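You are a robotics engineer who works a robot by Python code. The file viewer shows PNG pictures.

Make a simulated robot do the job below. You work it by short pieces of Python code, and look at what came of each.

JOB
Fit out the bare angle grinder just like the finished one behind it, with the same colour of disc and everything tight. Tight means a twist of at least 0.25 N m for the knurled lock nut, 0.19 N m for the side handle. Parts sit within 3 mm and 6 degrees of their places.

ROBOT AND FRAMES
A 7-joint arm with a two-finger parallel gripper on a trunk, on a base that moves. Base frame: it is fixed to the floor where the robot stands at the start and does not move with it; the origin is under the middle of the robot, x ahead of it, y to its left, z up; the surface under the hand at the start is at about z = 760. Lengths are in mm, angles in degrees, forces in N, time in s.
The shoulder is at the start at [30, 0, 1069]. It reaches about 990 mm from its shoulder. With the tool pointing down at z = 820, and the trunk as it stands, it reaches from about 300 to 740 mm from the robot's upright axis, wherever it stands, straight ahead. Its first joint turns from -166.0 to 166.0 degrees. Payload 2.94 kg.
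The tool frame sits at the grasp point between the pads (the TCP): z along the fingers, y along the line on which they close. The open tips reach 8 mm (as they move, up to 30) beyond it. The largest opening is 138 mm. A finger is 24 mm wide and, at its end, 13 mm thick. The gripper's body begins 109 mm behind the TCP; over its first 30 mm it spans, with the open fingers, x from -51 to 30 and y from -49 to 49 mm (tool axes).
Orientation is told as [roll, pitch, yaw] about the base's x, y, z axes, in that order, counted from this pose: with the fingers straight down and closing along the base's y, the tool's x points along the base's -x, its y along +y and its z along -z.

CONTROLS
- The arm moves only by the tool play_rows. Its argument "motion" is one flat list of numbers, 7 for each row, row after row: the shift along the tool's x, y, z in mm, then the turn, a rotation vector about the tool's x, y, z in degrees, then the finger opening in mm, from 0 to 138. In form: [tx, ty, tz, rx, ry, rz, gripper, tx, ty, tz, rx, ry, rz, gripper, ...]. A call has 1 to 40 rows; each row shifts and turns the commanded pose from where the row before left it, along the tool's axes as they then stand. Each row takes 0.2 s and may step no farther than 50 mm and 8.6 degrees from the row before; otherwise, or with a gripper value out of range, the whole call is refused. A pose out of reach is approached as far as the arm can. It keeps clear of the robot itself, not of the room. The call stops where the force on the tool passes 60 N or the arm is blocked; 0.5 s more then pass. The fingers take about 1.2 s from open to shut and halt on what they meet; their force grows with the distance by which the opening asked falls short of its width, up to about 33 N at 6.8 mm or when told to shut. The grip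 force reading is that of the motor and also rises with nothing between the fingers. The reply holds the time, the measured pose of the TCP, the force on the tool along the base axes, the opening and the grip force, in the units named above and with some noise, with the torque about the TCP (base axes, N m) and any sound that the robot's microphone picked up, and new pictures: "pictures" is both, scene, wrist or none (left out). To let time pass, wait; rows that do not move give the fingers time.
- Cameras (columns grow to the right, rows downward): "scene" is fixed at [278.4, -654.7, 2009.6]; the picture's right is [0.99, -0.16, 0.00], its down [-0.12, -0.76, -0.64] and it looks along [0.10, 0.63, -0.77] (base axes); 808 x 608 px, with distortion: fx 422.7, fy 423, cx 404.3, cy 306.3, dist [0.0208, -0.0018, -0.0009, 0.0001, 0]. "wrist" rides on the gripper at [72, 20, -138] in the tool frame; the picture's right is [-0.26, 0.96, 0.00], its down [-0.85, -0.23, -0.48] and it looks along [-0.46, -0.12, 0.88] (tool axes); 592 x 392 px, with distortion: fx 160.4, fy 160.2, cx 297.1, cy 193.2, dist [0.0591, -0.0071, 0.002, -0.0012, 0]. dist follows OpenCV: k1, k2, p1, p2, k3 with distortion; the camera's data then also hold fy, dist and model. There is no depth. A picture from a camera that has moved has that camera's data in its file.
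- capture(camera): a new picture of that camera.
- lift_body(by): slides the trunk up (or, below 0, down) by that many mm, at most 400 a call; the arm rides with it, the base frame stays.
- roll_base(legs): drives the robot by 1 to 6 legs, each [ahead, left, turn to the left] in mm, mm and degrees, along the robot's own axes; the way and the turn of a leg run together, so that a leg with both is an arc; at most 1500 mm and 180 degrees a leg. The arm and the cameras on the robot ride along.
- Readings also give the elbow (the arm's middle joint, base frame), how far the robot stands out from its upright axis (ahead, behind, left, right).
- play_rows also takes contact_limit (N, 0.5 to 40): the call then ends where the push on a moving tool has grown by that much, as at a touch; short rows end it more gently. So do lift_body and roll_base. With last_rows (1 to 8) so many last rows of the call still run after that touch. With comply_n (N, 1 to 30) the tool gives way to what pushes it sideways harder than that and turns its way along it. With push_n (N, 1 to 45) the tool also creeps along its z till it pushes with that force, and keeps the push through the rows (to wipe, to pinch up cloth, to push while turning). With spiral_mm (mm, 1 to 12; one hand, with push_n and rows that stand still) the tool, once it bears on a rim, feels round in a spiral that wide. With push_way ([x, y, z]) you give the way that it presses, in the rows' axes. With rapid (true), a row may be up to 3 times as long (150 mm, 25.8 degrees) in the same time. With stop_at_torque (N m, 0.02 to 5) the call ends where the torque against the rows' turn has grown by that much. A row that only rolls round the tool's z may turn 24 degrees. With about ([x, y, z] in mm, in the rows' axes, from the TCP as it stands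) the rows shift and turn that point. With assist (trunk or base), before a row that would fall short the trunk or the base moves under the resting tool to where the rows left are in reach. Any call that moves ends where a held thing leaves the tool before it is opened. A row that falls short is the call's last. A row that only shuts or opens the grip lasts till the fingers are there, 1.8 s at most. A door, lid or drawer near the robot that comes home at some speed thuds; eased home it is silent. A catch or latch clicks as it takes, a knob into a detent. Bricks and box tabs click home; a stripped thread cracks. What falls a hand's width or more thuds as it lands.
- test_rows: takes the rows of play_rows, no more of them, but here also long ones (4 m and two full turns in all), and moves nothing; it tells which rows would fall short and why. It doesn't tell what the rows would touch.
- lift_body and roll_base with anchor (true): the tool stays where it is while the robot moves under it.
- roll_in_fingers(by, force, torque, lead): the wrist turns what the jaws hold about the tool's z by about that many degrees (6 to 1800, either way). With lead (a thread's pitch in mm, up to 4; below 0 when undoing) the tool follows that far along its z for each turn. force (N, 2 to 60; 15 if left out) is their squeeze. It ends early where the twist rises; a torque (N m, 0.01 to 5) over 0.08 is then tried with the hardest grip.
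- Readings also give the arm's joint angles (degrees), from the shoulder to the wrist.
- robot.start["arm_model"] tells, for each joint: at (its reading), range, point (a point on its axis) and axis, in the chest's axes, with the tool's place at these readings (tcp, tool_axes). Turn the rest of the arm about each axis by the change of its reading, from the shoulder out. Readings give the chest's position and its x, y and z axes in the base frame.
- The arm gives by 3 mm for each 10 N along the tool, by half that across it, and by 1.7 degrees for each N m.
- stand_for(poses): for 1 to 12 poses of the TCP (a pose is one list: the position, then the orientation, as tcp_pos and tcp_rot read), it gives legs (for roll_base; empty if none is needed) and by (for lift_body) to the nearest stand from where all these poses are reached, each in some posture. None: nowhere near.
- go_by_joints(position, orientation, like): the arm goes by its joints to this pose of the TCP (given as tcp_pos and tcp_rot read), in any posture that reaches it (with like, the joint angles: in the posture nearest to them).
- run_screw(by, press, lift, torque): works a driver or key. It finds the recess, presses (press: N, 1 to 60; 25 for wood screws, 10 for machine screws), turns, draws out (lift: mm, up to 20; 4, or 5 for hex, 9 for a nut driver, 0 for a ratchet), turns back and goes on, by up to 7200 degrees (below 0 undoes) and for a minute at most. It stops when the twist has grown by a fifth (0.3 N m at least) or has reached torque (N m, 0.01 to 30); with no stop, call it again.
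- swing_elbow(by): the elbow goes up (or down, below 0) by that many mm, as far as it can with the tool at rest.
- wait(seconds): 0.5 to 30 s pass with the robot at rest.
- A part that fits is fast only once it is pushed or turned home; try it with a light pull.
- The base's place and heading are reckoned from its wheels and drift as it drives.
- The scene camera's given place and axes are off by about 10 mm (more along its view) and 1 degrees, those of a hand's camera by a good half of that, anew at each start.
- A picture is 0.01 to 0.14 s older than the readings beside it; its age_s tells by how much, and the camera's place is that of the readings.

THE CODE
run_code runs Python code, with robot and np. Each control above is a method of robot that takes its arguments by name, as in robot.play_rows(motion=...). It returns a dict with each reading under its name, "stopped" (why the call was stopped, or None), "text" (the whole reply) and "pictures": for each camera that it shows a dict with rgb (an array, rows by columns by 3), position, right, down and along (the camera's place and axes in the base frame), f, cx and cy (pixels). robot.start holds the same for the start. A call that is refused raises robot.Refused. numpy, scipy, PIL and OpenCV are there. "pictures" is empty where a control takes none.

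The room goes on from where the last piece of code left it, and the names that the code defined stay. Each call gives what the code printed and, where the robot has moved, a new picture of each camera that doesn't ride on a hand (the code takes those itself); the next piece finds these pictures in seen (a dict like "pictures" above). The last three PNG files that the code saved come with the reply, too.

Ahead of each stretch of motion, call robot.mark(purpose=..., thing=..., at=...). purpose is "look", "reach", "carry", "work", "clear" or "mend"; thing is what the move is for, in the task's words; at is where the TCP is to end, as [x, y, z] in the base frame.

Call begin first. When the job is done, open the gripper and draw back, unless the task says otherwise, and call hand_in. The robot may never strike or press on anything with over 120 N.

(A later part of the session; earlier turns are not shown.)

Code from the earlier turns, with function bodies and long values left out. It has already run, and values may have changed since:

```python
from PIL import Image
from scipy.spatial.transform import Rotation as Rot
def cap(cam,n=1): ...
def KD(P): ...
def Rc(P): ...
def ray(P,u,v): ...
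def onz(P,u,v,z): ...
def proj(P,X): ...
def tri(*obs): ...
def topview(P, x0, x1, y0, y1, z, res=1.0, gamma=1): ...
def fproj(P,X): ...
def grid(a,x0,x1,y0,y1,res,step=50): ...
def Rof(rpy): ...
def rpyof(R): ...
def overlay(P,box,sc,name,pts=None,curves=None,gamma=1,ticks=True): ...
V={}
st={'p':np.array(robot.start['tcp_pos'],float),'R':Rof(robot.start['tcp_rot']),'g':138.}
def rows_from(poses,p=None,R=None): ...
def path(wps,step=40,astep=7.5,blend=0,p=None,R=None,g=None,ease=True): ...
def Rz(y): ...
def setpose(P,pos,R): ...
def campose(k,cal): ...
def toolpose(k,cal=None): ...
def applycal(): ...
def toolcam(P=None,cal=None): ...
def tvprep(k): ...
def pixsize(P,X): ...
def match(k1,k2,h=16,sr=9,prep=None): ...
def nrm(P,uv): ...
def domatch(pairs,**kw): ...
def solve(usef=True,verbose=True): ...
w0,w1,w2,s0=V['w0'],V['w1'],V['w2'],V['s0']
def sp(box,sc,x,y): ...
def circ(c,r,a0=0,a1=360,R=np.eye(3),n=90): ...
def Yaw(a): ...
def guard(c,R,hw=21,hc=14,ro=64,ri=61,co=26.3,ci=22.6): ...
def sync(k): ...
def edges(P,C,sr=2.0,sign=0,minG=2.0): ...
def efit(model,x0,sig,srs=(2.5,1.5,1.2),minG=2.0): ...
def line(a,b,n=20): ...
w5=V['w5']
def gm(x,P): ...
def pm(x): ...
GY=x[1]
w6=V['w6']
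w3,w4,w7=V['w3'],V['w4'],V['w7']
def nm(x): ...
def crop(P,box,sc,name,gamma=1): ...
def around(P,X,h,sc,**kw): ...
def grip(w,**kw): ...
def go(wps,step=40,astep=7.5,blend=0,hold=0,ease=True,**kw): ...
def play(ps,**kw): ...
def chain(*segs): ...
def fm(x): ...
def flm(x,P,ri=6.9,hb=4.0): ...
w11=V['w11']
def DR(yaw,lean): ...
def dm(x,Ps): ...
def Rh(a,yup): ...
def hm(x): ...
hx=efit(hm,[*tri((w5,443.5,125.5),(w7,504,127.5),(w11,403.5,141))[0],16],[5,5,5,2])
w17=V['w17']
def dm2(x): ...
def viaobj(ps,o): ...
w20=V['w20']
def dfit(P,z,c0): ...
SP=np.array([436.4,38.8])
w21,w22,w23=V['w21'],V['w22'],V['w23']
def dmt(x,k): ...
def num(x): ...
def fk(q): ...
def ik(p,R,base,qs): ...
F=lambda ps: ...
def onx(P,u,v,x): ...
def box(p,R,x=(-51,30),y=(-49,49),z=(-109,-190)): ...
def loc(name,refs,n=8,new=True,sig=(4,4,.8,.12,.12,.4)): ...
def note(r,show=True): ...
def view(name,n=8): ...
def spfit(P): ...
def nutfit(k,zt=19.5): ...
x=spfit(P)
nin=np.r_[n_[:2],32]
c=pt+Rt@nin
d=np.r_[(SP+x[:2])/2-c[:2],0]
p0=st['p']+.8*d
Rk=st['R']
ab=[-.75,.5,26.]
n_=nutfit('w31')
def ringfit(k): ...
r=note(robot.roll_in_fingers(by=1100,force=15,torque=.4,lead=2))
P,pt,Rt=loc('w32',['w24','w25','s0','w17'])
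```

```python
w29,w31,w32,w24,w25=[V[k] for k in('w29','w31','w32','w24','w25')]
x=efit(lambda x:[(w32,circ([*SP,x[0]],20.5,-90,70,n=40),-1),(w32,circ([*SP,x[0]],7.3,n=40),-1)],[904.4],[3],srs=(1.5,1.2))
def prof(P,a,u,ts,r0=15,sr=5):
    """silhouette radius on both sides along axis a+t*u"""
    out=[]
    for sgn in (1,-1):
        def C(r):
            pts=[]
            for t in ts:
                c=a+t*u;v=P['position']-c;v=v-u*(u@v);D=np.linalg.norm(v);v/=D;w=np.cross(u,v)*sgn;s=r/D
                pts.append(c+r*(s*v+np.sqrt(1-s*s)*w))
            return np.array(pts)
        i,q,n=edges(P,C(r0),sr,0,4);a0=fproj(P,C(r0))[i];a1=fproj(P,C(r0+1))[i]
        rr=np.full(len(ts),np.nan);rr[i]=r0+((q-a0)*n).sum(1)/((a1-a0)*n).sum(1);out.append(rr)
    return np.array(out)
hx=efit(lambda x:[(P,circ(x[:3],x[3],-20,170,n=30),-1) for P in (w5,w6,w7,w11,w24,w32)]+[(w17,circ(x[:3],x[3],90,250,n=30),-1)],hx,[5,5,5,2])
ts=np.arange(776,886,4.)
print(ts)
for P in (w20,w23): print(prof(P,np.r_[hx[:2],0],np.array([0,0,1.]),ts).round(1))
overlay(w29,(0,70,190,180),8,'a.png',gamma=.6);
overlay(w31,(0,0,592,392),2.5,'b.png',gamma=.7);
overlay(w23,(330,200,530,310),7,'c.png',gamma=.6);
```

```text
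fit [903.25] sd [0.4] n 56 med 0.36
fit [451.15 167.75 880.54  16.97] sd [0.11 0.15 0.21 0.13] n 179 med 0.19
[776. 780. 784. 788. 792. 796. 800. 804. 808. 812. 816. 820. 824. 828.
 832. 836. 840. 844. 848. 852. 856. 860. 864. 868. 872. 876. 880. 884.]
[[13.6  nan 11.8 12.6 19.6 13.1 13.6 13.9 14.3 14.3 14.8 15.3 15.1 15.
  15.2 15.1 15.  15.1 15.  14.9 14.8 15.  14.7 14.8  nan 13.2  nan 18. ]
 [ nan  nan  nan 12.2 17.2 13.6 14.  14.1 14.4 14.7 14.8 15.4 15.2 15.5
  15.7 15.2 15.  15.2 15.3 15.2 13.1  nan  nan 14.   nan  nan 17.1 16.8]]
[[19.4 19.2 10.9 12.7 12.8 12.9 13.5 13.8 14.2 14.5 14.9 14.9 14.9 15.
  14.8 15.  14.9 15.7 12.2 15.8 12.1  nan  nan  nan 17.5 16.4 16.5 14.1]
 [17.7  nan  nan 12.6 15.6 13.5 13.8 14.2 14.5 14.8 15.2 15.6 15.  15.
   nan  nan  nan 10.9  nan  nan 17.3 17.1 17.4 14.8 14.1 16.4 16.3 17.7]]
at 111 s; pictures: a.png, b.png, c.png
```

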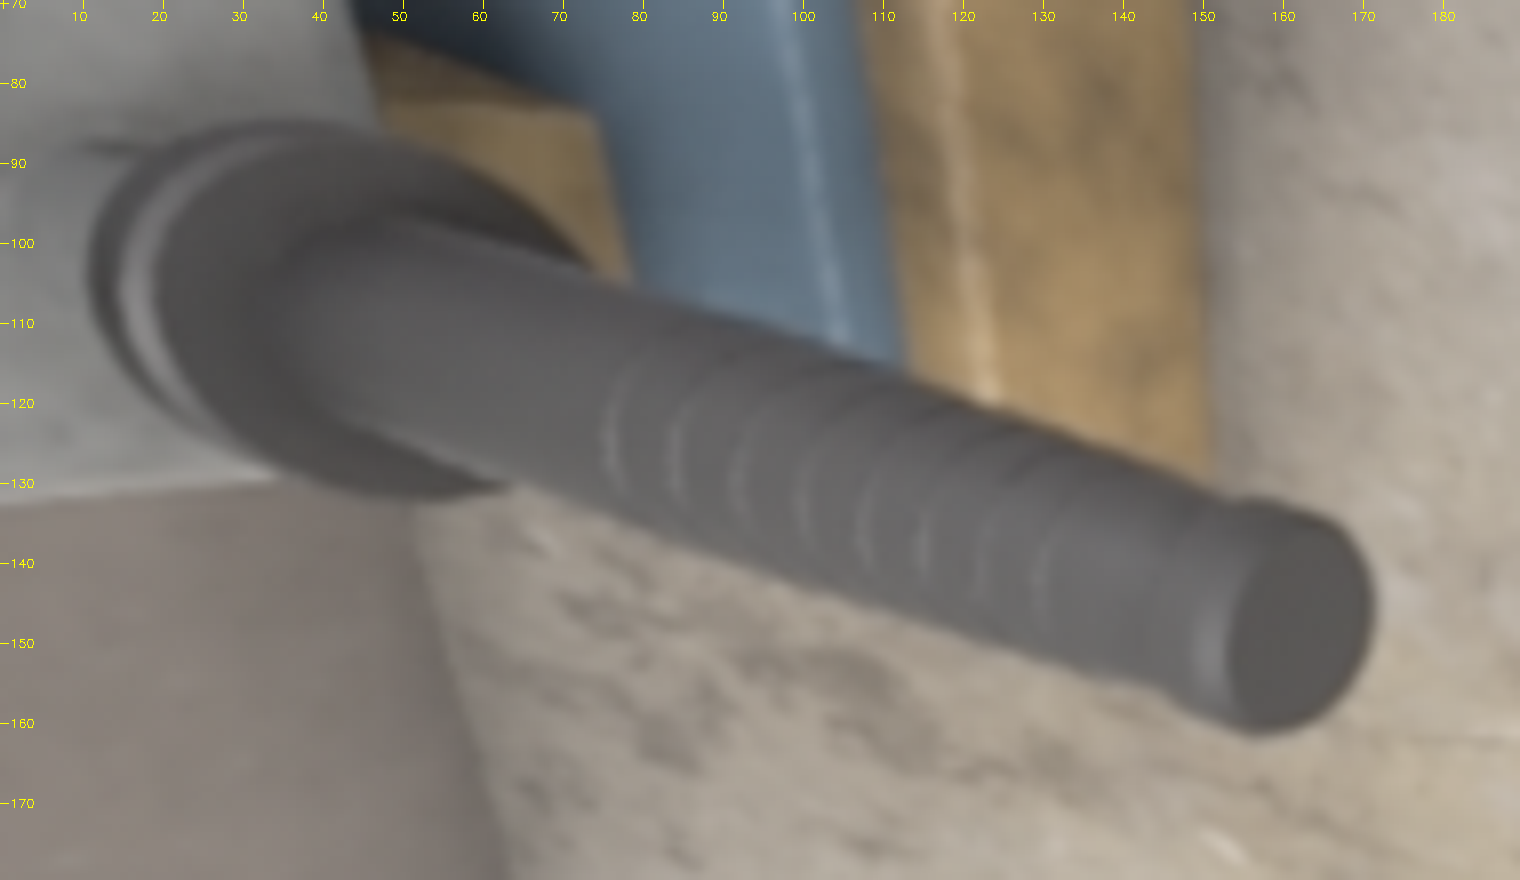

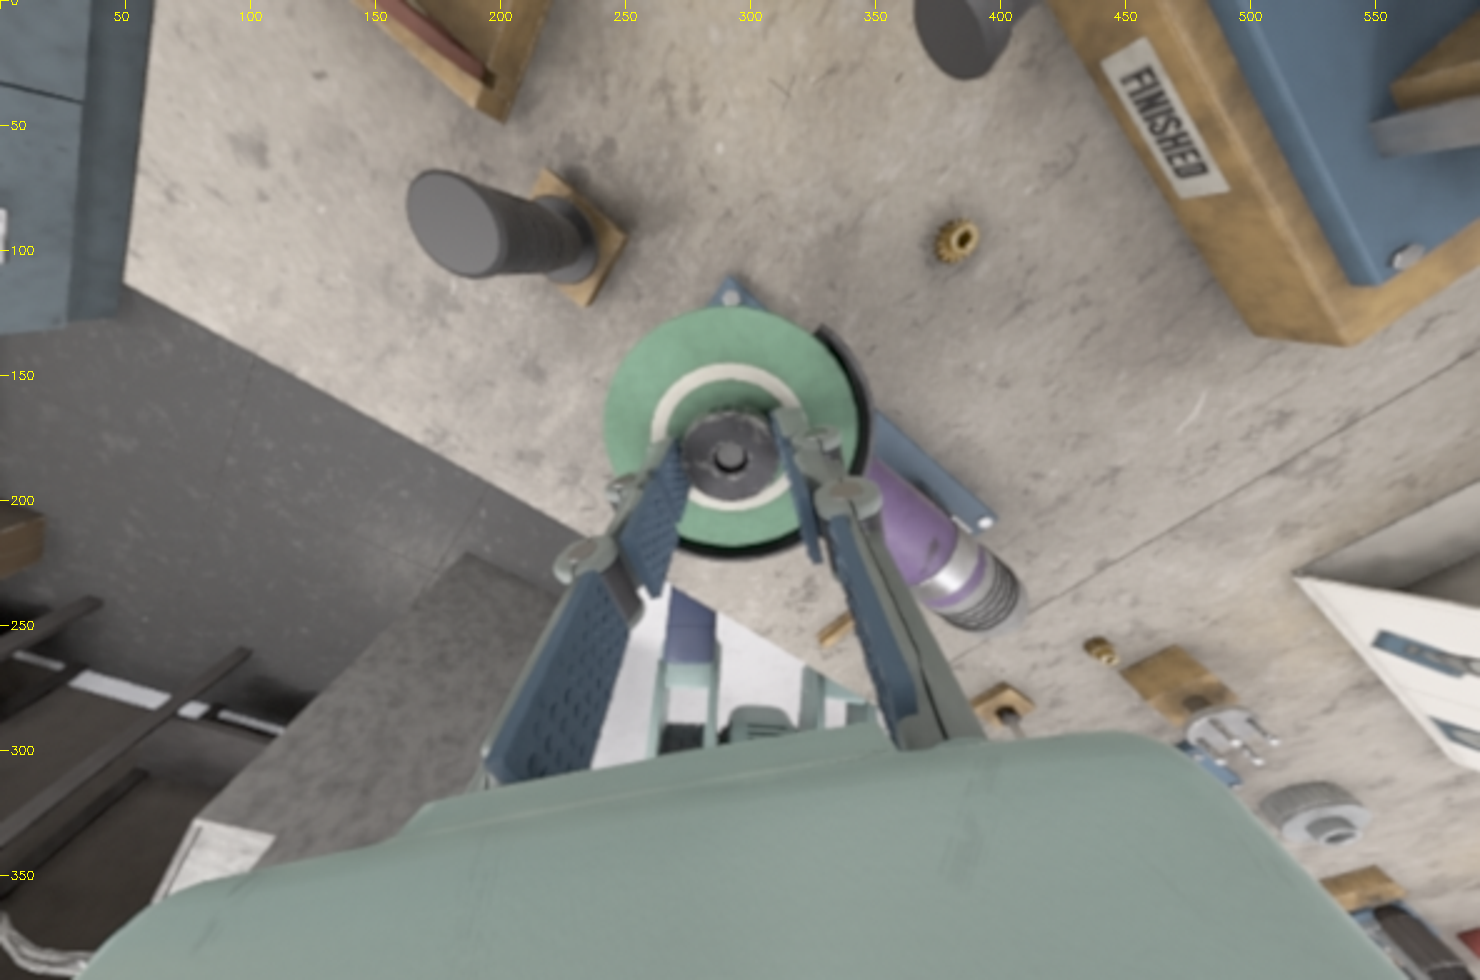

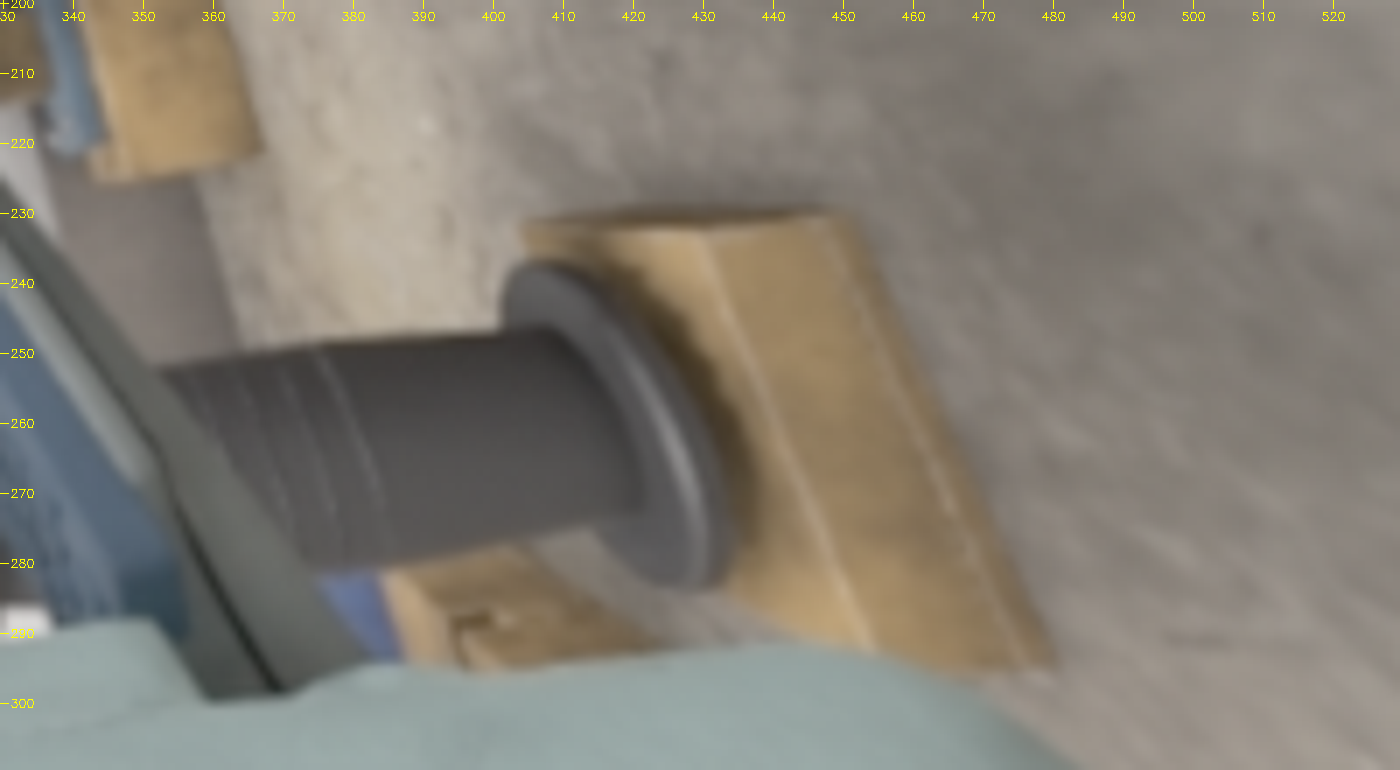

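```python
UX=Yaw(GY)@[1,0,0];RB=DR(GY,0)
def bm(x):
    return sum([[(P,circ(x[:3],x[3],R=RB,n=30),-1),(P,circ(x[:3],x[4],R=RB,n=40),1)] for P in (w20,w21,w22,w23,w2,w1)],[])
print(tri((w1,475.3,166.3),(w2,569,188),(w23,340.3,134),(w21,345.5,133.3)))
bx=efit(bm,[388,44.8,830.5,4.3,10.5],[3,3,3,1,1],srs=(2,1.5,1.2))
print('offset from spindle along/lateral',(bx[:2]-SP)@UX[:2],(bx[:2]-SP)@(Yaw(GY)@[0,1,0])[:2])
Image.fromarray(np.hstack([around(P,bx[:3],22,11,curves=[m[1] for m in bm(bx)[:2]],gamma=.7) for P in (w20,w23,w2)])).save('a.png')
def cm(x):
    return sum([[(P,circ([x[0],x[1],x[2]],x[4],125,245,n=30)),(P,circ([x[0],x[1],x[3]],x[4],-85,-45,n=12)),(P,circ([x[0],x[1],x[3]],x[4],55,95,n=12))] for P in (w20,w23)],[])+[(w17,circ([x[0],x[1],x[3]],x[4],30,110,n=20)),(w7,circ([x[0],x[1],x[2]],x[4],180,300,n=20)),(w31,circ([x[0],x[1],x[2]],x[4],230,340,n=20))]
cx=efit(cm,[*hx[:2],782,786,21],[2,2,3,3,2],srs=(2,1.5,1.2))
overlay(w23,(380,215,460,300),10,'b.png',gamma=.6,curves=[m[1] for m in cm(cx)[3:6]]);
def swingtwist(Ra,Rb,n,tw_hint):
    za,zb=Ra[:,2],Rb[:,2];ax=np.cross(za,zb);ang=np.arctan2(np.linalg.norm(ax),za@zb);ax/=np.linalg.norm(ax)
    tw=Rot.from_matrix((Rot.from_rotvec(ax*ang).as_matrix()@Ra).T@Rb).as_rotvec(degrees=True)[2]
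    tw+=360*np.round((tw_hint-tw)/360)
    return lambda s,s2=None:Rot.from_rotvec(ax*ang*s).as_matrix()@Ra@Yaw(tw*(s if s2 is None else s2))
HG=np.r_[hx[:2],857.];Rg=Rz(90+GY);Ri=Rh(GY,1)
def carrypath(p0,Rg,pend,Ri,g):
    from scipy.interpolate import BPoly
    f=swingtwist(Rg,Ri,0,-180);ps=[(p0+[0,0,dz],Rg,g) for dz in (8,20,38)]
    cp=np.array([p0+[0,0,38],p0+[0,0,150],[300,120,990],pend+[-20,0,75],pend]);B=BPoly(cp[:,None,:],[0,1])
    w=np.ones(27);w[0]=.6;w[-2]=.7;w[-1]=.35;ss=np.cumsum(w)/w.sum()
    return ps+[(B(s),f(s),g) for s in ss]
pend=bx[:3]-UX*(90+14)
cp=carrypath(HG,Rg,pend,Ri,0)
for p_,R_,g in cp[::2]: print(p_,'stud',p_+90*R_[:,2],'cam',p_+R_@[85,25,-135])
sync('w32')
pre=[(st['p']+[0,0,30],st['R'],60),(HG+[0,0,80],Rg,50),(HG,Rg,50)]
post=[(pend+UX*20,Ri@Yaw(a),0) for a in (0,90,180,250)]+[(pend-UX*45,Ri@Yaw(180),0)]
print(robot.test_rows(motion=rows_from(pre+cp+post))['text'])
```

```text
(array([389.14,  44.71, 830.72]), [0.2, 0.4, 0.4, 0.2])
fit [389.31  44.35 830.37   3.99  11.71] sd [0.09 0.08 0.06 0.06 0.06] n 397 med 0.19
offset from spindle along/lateral -47.42037739734961 0.2372869275335614
fit [451.59 167.94 783.03 785.99  21.97] sd [0.23 0.09 0.2  0.19 0.12] n 159 med 0.19
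[451.15 167.75 865.  ] stud [451.15 167.75 775.  ] cam [ 416.77   86.08 1000.  ]
[451.15 167.75 895.  ] stud [451.15 167.75 805.  ] cam [ 416.77   86.08 1030.  ]
[447.87 166.66 919.99] stud [456.62 165.67 830.43] cam [ 416.97   81.35 1053.57]
[436.12 162.47 943.32] stud [455.68 160.26 855.49] cam [ 410.22   77.3  1078.04]
[418.33 155.51 958.51] stud [448.4  152.12 873.75] cam [ 396.35   75.86 1097.24]
[396.89 146.25 966.3 ] stud [437.02 141.72 885.87] cam [ 376.03   77.34 1110.84]
[373.87 135.18 967.43] stud [423.47 129.58 892.54] cam [ 350.13   81.72 1117.95]
[351.06 122.85 962.67] stud [409.38 116.27 894.44] cam [ 319.88   88.71 1117.39]
[329.95 109.85 952.79] stud [396.12 102.38 892.24] cam [ 286.97   97.76 1107.97]
[311.76  96.8  938.57] stud [384.78  88.56 886.61] cam [ 253.51  108.17 1088.75]
[297.37  84.38 920.81] stud [376.16  75.49 878.22] cam [ 221.94  119.14 1059.3 ]
[287.41  73.31 900.34] stud [370.78  63.91 867.75] cam [ 194.79  129.89 1019.9 ]
[282.2   64.35 877.97] stud [368.9   54.57 855.88] cam [174.44 139.77 971.64]
[281.75  58.31 854.56] stud [370.48  48.29 843.29] cam [162.84 148.33 916.44]
[284.93  56.09 834.47] stud [374.34  46.   832.54] cam [160.83 154.47 865.98]
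every row is in reach
at 111 s; pictures: scene, a.png, b.png
```

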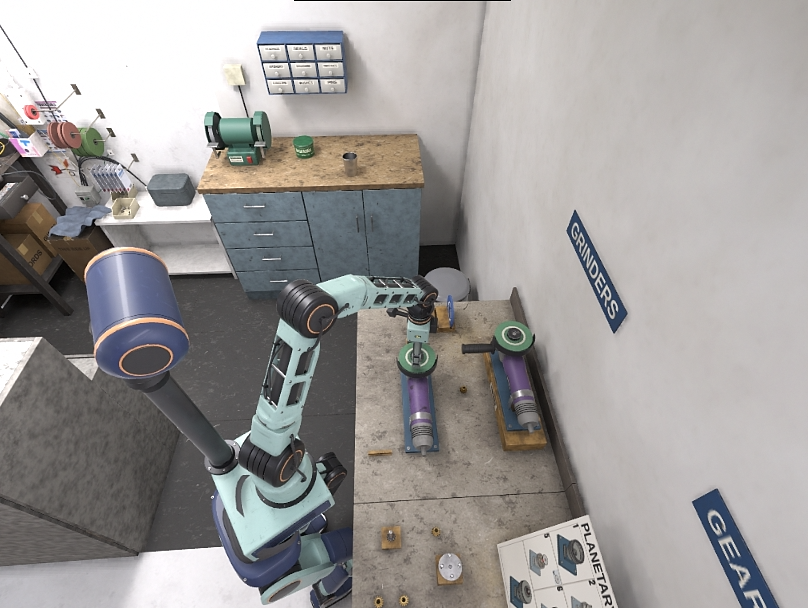

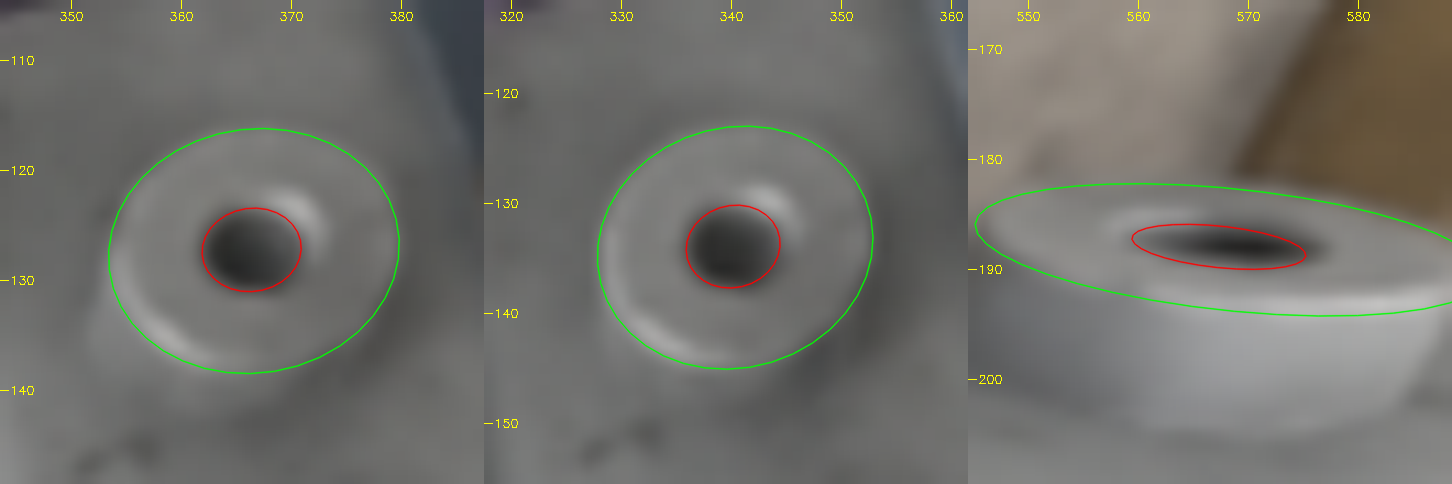

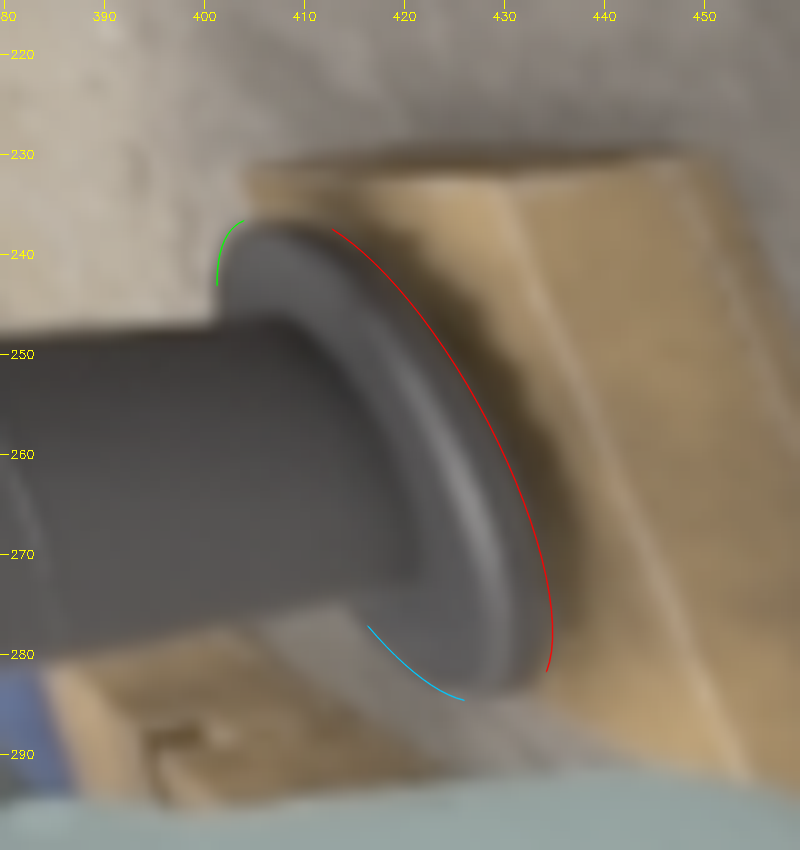

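```python
sync('w32');HG=np.array([451.3,167.8,857.])
robot.mark(purpose='reach',thing='side handle',at=list(HG))
R1=Rot.from_matrix(Yaw(12)@st['R']).as_matrix()
play(chain(([(st['p']+[0,0,32],R1,60),(HG+[0,0,85],Rg,50)],dict(step=18,astep=8.2,blend=14)),([(HG+[0,0,66],None,50)],dict(step=12))))
P,pt,Rt=loc('w33',['w24','w31','s0','w17']);print('handle top in tool',Rt.T@(hx[:3]-pt))
overlay(P,(235,115,345,225),9,'b.png',gamma=.7,curves=[circ(hx[:3],hx[3]),circ([*cx[:2],cx[3]],cx[4])]);
```

```text
t 114.6 pos [455.8, 164.4, 922.8] rot [-0.2, 0.0, 82.9] F [0.0, -0.7, 0.3] T [0.02, -0.05, -0.01] w 50.5 gf 0.1 stop None 
  q [-18.4, 41.7, 5.0, 74.2, -3.8, 64.1, -34.1]
   joints allow a turn about the tool's z of : [230.0, -160.0]
  world [449.59 167.87 922.8 ] [-0.2   0.   83.61]
TOOL [451.41 167.54 922.76] [-0.11 -0.12 83.55] dv [-0.38  0.52  0.62  0.1  -0.05  0.05] n 405 | cmd [451.3 167.8 923. ] [ 0.    0.   83.56]
handle top in tool [-0.08  0.36 42.23]
at 115 s; pictures: scene, b.png
```

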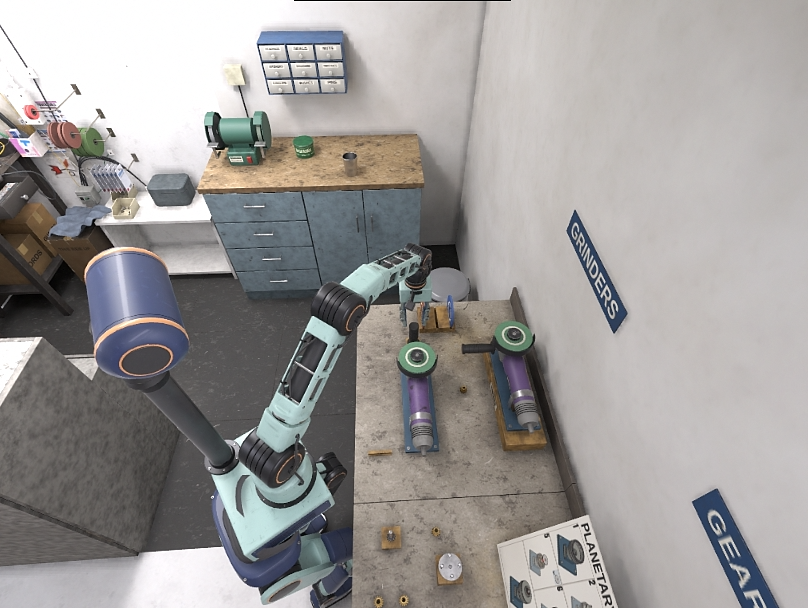

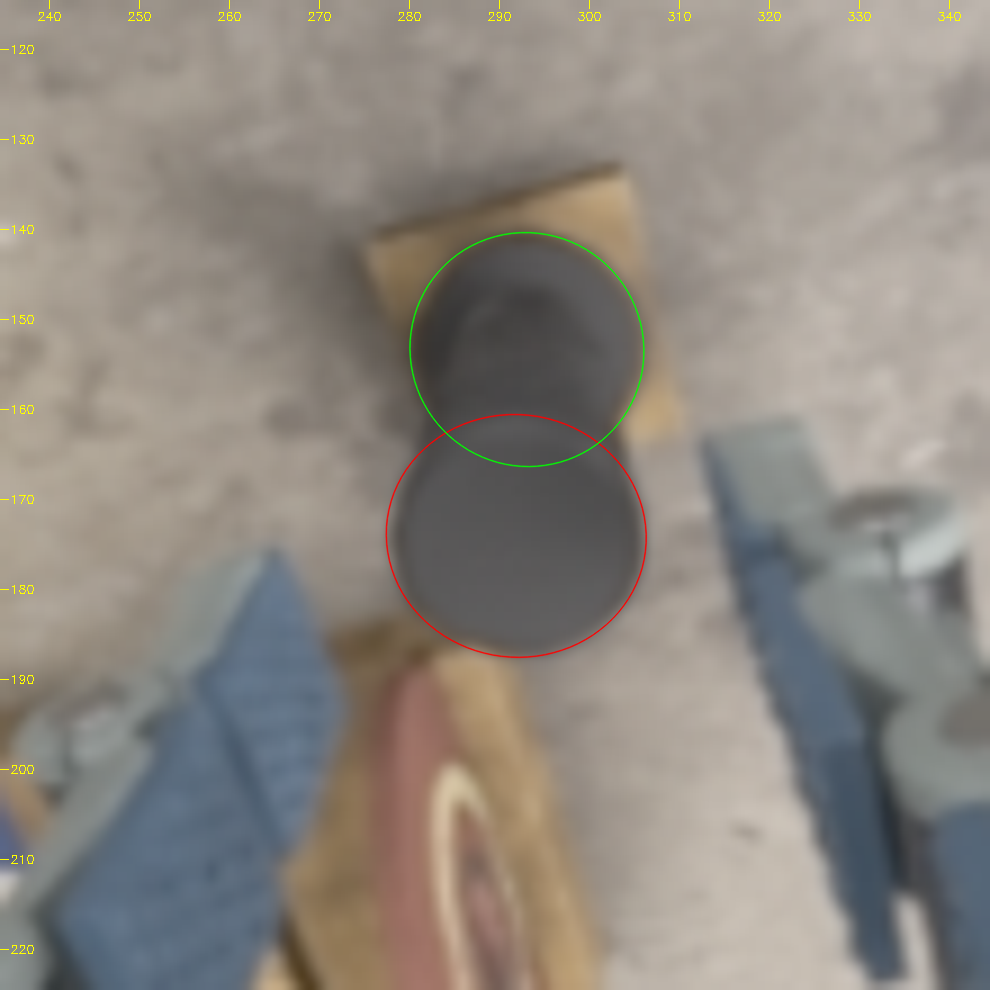

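```python
play(chain(([(HG+[0,.2,6],None,46)],dict(step=20,ease=False)),([(HG+[0,.2,0],None,43)],dict(step=4,ease=False))))
P,pt,Rt=loc('w34',['w33','w31','s0','w17']);print('handle top in tool',Rt.T@(hx[:3]-pt),'collar',Rt.T@(cx[:3]-pt))
overlay(P,(235,115,345,245),8,'b.png',gamma=.7,curves=[circ(hx[:3],hx[3]),circ([*cx[:2],cx[3]],cx[4])]);
```

```text
t 116.3 pos [454.7, 164.8, 854.2] rot [0.1, 0.2, 82.8] F [-0.7, 0.3, 0.3] T [-0.01, 0.01, 0.0] w 42.4 gf 0.1 stop None 
  q [-18.6, 46.8, 4.9, 76.7, -4.3, 56.9, -33.6]
   joints allow a turn about the tool's z of : [240.0, -160.0]
  world [448.48 168.25 854.2 ] [ 0.1   0.2  83.51]
TOOL [450.49 168.13 855.95] [ 0.11  0.14 83.53] dv [ 0.89 -0.14 -0.63 -0.04  0.09 -0.12] n 424 | cmd [451.3 168.  857. ] [ 0.    0.   83.56]
handle top in tool [  0.36  -0.65 -24.58] collar [-0.11 -1.26 72.92]
at 116 s; pictures: scene, b.png
```

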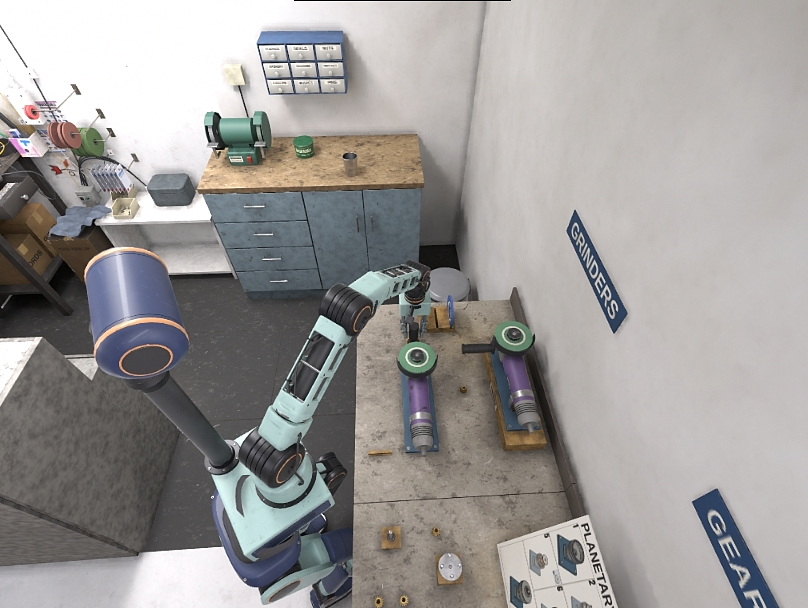

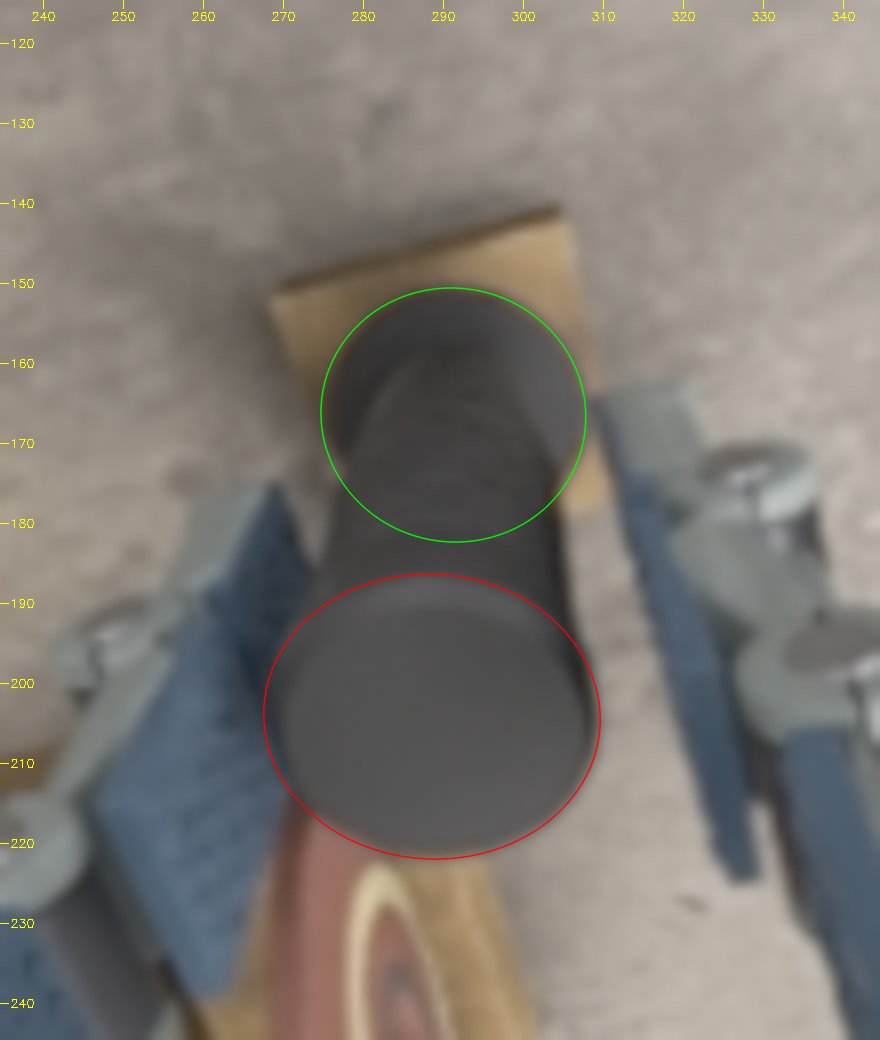

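```python
grip(20)
P,pt,Rt=loc('w35',['w34','w31','s0','w17']);print('collar',Rt.T@(cx[:3]-pt))
overlay(P,(235,115,345,245),8,'b.png',gamma=.7,curves=[circ(hx[:3],hx[3]),circ([*cx[:2],cx[3]],cx[4])]);
from scipy.interpolate import BPoly
BS=bx[:3].copy();cin=np.array([0,0,73.5])
def carrypath(p0,Rg,cend,Ri,g):
    f=swingtwist(Rg,Ri,0,-180);c0=p0+Rg@cin;ps=[(c0+[0,0,dz],Rg,g) for dz in (7,18,33)]
    cp=np.array([c0+[0,0,33],c0+[0,0,95],[335,190,870],[285,75,835],cend]);B=BPoly(cp[:,None,:],[0,1])
    w=np.ones(26);w[0]=.6;w[-2]=.7;w[-1]=.35;ss=np.cumsum(w)/w.sum()
    return viaobj(ps+[(B(s),f(s),g) for s in ss],cin)
cp=carrypath(st['p'],st['R'],BS-UX*42,Ri,20)
for p_,R_,g in cp[::2]:
    c=p_+R_@cin;s_=p_+95*R_[:,2];print(c,'collar gap',round(np.linalg.norm(c[:2]-SP)-64-22),'stud gap',round(np.linalg.norm(s_[:2]-SP)-64-4),s_[2].round(),'cam',p_+R_@[85,25,-135])
print(robot.test_rows(motion=rows_from(cp))['text'])
```

```text
t 117.0 pos [454.8, 164.7, 853.9] rot [0.1, 0.2, 82.8] F [1.1, -0.6, -0.6] T [-0.03, 0.0, 0.0] w 31.7 gf 33.0 stop None 
  q [-18.6, 46.8, 4.9, 76.8, -4.3, 56.8, -33.6]
   mean force : [-0.09, 0.2, -0.14]
   joints allow a turn about the tool's z of : [240.0, -160.0]
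  world [448.58 168.16 853.9 ] [ 0.1   0.2  83.51]
TOOL [450.54 168.07 855.64] [ 0.09  0.14 83.53] dv [ 0.91 -0.18 -0.74 -0.04  0.08 -0.13] n 439 | cmd [451.3 168.  857. ] [ 0.    0.   83.56]
collar [-0.16 -1.18 72.61]
[451.3 168.  790.5] collar gap 44 stud gap 62 769.0 cam [416.93  86.34 999.  ]
[451.3 168.  816.5] collar gap 44 stud gap 62 795.0 cam [ 416.93   86.34 1025.  ]
[448.56 168.39 830.86] collar gap 44 stud gap 62 809.0 cam [ 410.38   83.84 1037.54]
[438.63 169.01 844.25] collar gap 44 stud gap 62 823.0 cam [ 396.47   85.93 1050.75]
[423.49 168.38 853.11] collar gap 44 stud gap 61 833.0 cam [ 376.28   92.58 1061.31]
[405.14 165.39 858.03] collar gap 44 stud gap 59 839.0 cam [ 350.12  102.41 1068.57]
[385.47 159.31 859.62] collar gap 45 stud gap 57 842.0 cam [ 318.7   114.08 1071.32]
[366.2  149.84 858.5 ] collar gap 45 stud gap 55 843.0 cam [ 283.41  126.24 1068.05]
[348.92 137.05 855.32] collar gap 46 stud gap 52 841.0 cam [ 246.35  137.63 1057.31]
[335.09 121.43 850.71] collar gap 45 stud gap 48 839.0 cam [ 210.3   147.19 1038.03]
[326.   103.87 845.34] collar gap 42 stud gap 43 836.0 cam [ 178.53  154.1  1009.82]
[322.81  85.65 839.88] collar gap 37 stud gap 35 833.0 cam [154.52 157.97 973.18]
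[326.56  68.46 835.02] collar gap 28 stud gap 25 831.0 cam [141.66 158.95 929.6 ]
[338.12  54.38 831.47] collar gap 14 stud gap 10 830.0 cam [142.87 157.84 881.45]
[347.57  49.06 830.37] collar gap 3 stud gap 0 830.0 cam [149.92 156.91 855.37]
every row is in reach
at 117 s; pictures: scene, b.png
```

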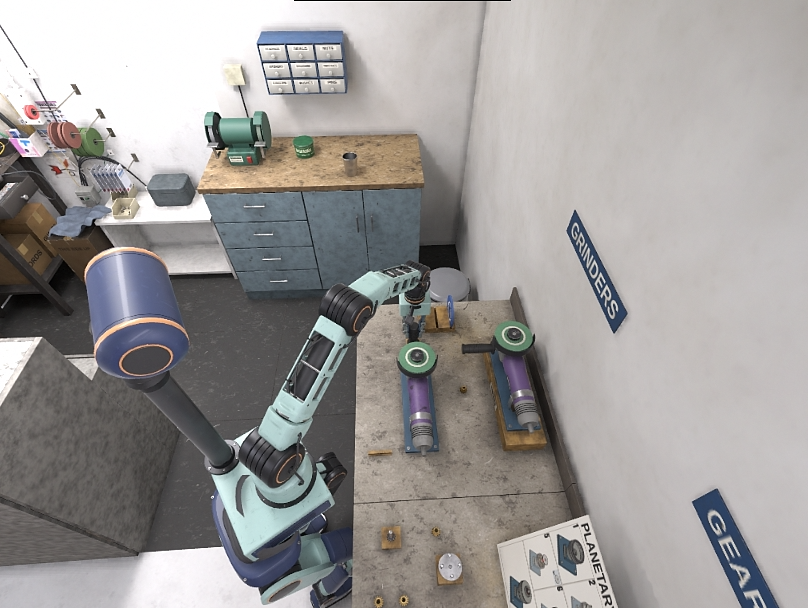

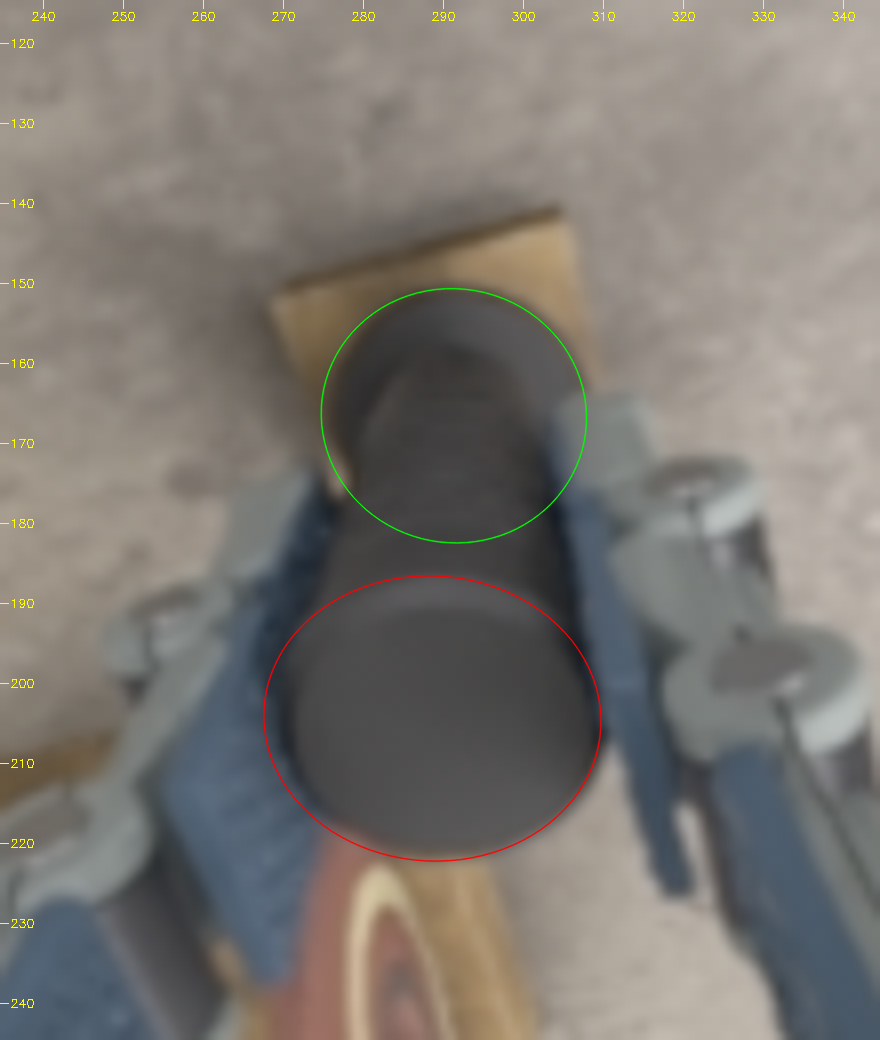

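```python
robot.mark(purpose='carry',thing='side handle',at=list(BS-UX*80))
play(cp+[cp[-1]])
P,pt,Rt=loc('w36',['w20','w33','s0','w5'],sig=(2,2,1,.15,.15,.15));print('collar',pt+Rt@cin)
overlay(P,(0,0,592,392),2.5,'a.png');
overlay(P,(235,115,345,245),8,'b.png',gamma=.7,curves=[circ(BS,11.7,R=RB),circ(BS,4,R=RB),circ(pt+Rt@[0,0,70],22,R=Rt),circ(pt+Rt@[0,0,-26],16,R=Rt)]);
s6=view('s6',12);overlay(s6,(355,345,425,395),16,'c.png',gamma=.7,pts=[pt+Rt@[0,0,z] for z in (73,80,85,90,95)]);
```

```text
t 123.2 pos [278.3, 56.5, 829.6] rot [90.1, -0.2, -97.1] F [0.5, 0.4, -1.2] T [0.02, -0.01, 0.05] w 31.7 gf 32.6 stop None 
  q [-72.4, 66.6, -1.5, 116.5, -76.1, 88.0, -87.7]
   joints allow a turn about the tool's z of : [270.0, -80.0]
  world [273.44  57.78 829.6 ] [ 90.1   -0.2  -96.39]
TOOL [274.31  58.43 830.01] [ 90.11  -0.36 -96.69] dv [ 0.68 -0.5  -0.82  0.02 -0.04 -0.18] n 195 | cmd [274.53  57.31 830.37] [ 90.     0.   -96.44]
collar [347.31  49.87 830.15]
at 123 s; pictures: scene, a.png, b.png, c.png
```

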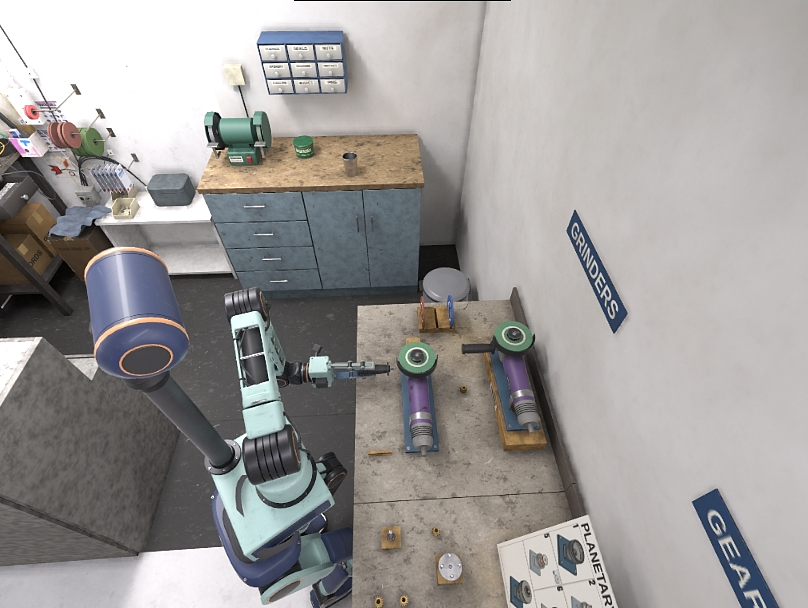

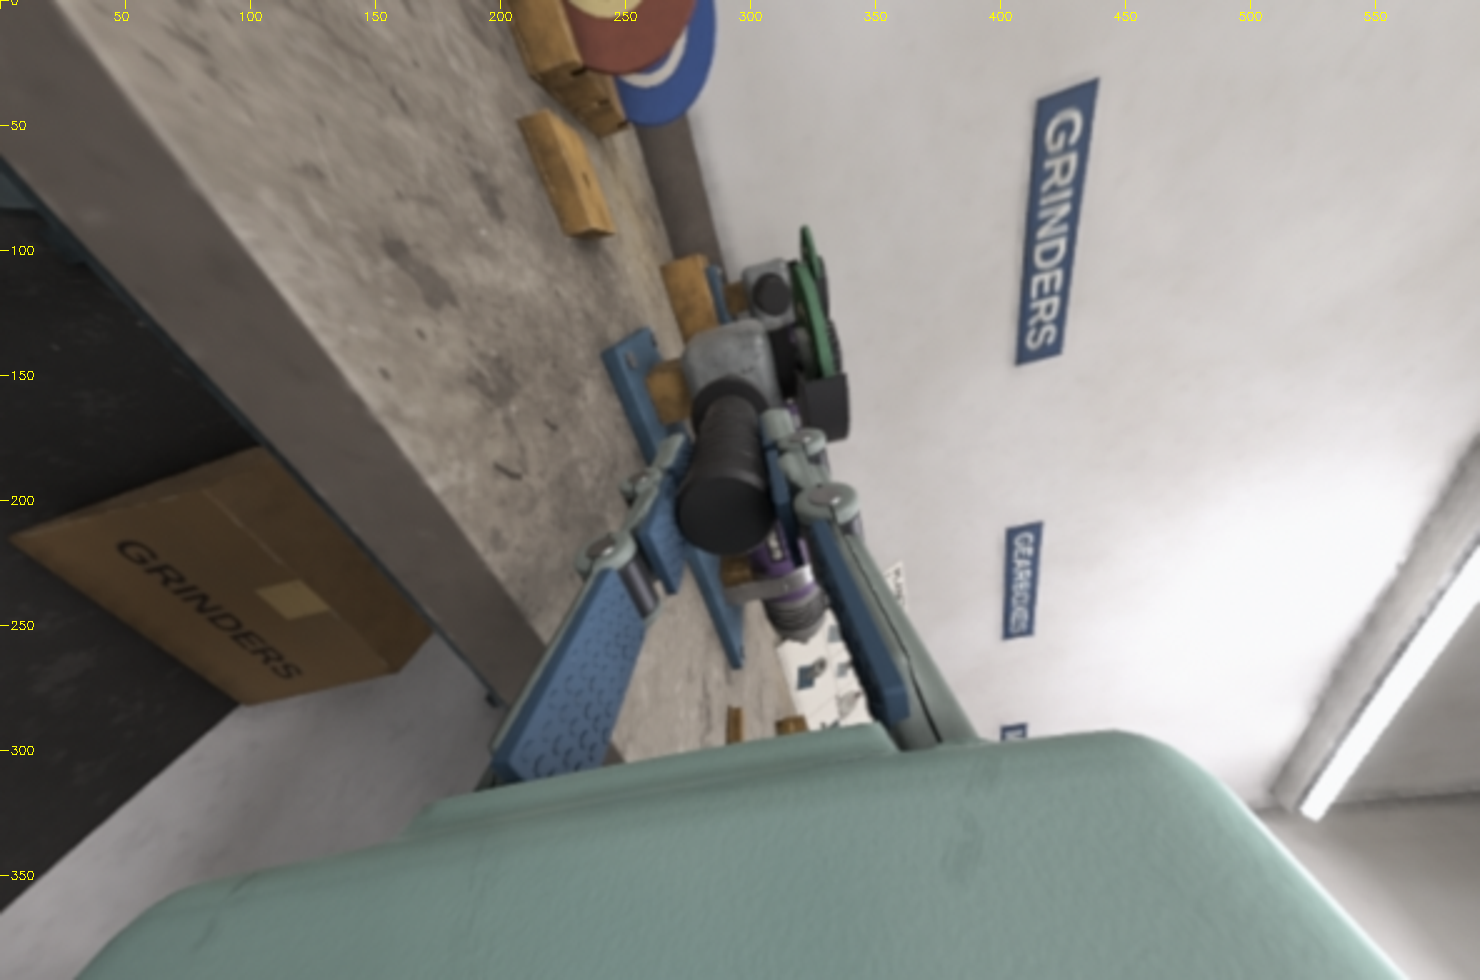

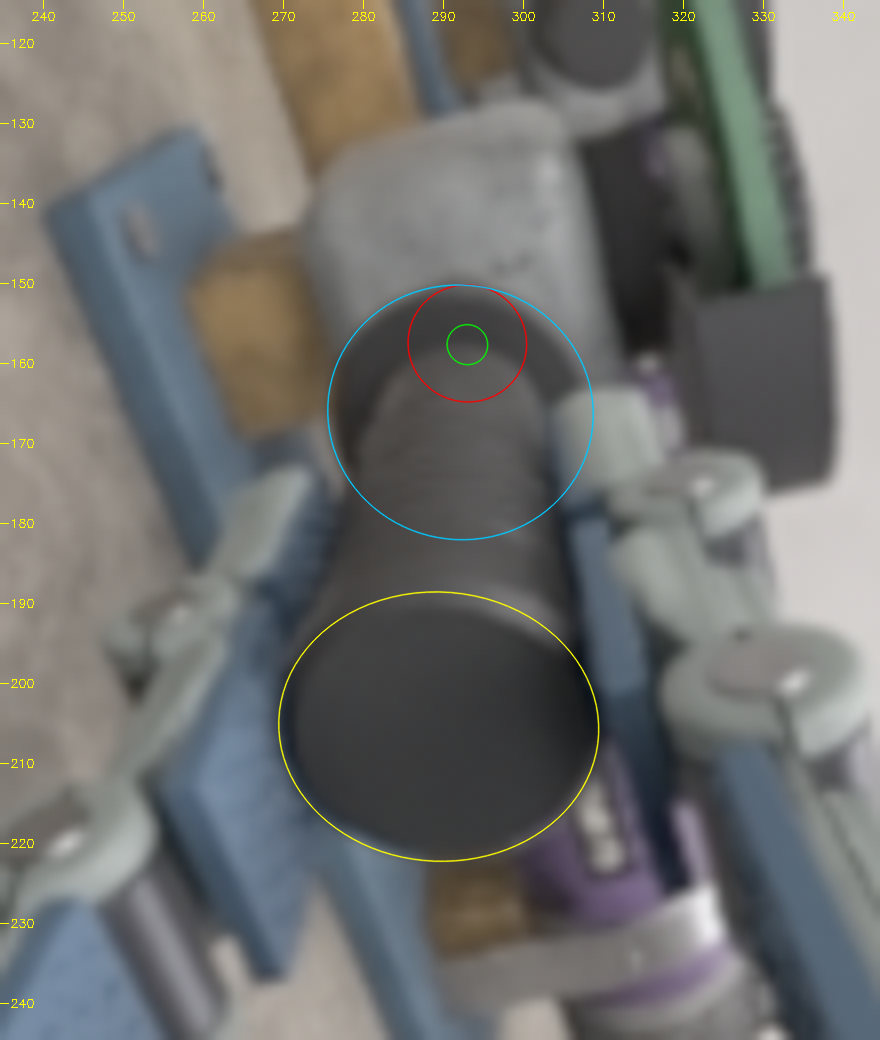

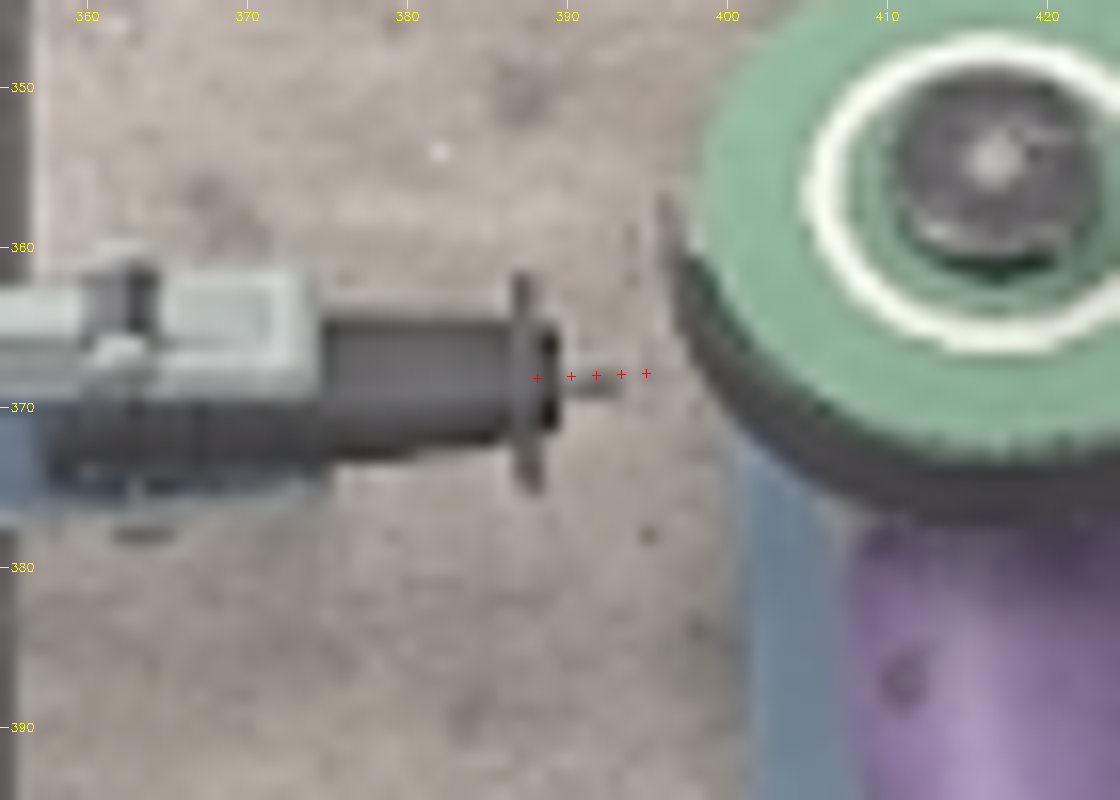

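```python
def hfit(k,show=None):
    p_,R_=toolpose(k);P=V[k]
    m=lambda x:[(P,circ(p_+R_@[x[0],x[1],72],x[4],-85,75,R_,50),1),(P,circ(p_+R_@[x[2],x[3],-25.5],x[5],150,265,R_,40),1)]
    x=efit(m,[-.5,-1,0,0,21.8,15.6],[2,2,1,.4,.2,.4],srs=(2,1.5,1.2))
    if show: overlay(P,(255,135,325,230),11,show,gamma=.6,curves=[q[1] for q in m(x)])
    a=np.array([x[2],x[3],-25.5]);b=np.array([x[0],x[1],72]);u=(b-a)/np.linalg.norm(b-a);return a+u*115.5,u
for k in('w35','w36'): tin,uin=hfit(k,'a.png');print(tin,np.degrees(uin[:2]))
UY=Yaw(GY)@[0,1,0];BF=np.c_[UX,UY,[0,0,1]]
print('tip rel boss',BF.T@(pt+Rt@tin-BS),'axis deg',np.degrees(BF.T@Rt@uin))
# check this view against the grinder itself
w36=V['w36']
G=guard([*SP,872.8],Yaw(GY),20.7,13.3,64.1,61.1)
overlay(w36,(295,95,350,185),12,'b.png',gamma=.6,curves=G+[circ([*SP,892.1],57.3),circ([*SP,886.1],57.3),circ([*SP,904],21)]);
```

```text
fit [-0.22 -0.19 -0.27 -0.04 21.83 15.96] sd [0.27 0.18 0.35 0.23 0.18 0.31] n 88 med 0.11
[-0.21 -0.21 90.  ] [ 0.03 -0.09]
fit [-0.56 -0.32  0.19 -0.3  21.73 15.82] sd [0.29 0.25 0.34 0.21 0.19 0.3 ] n 88 med 0.1
[-0.69 -0.32 90.  ] [-0.44 -0.01]
tip rel boss [-25.86   0.01  -0.51] axis deg [57.29 -0.69  0.1 ]
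at 123 s; pictures: a.png, b.png
```

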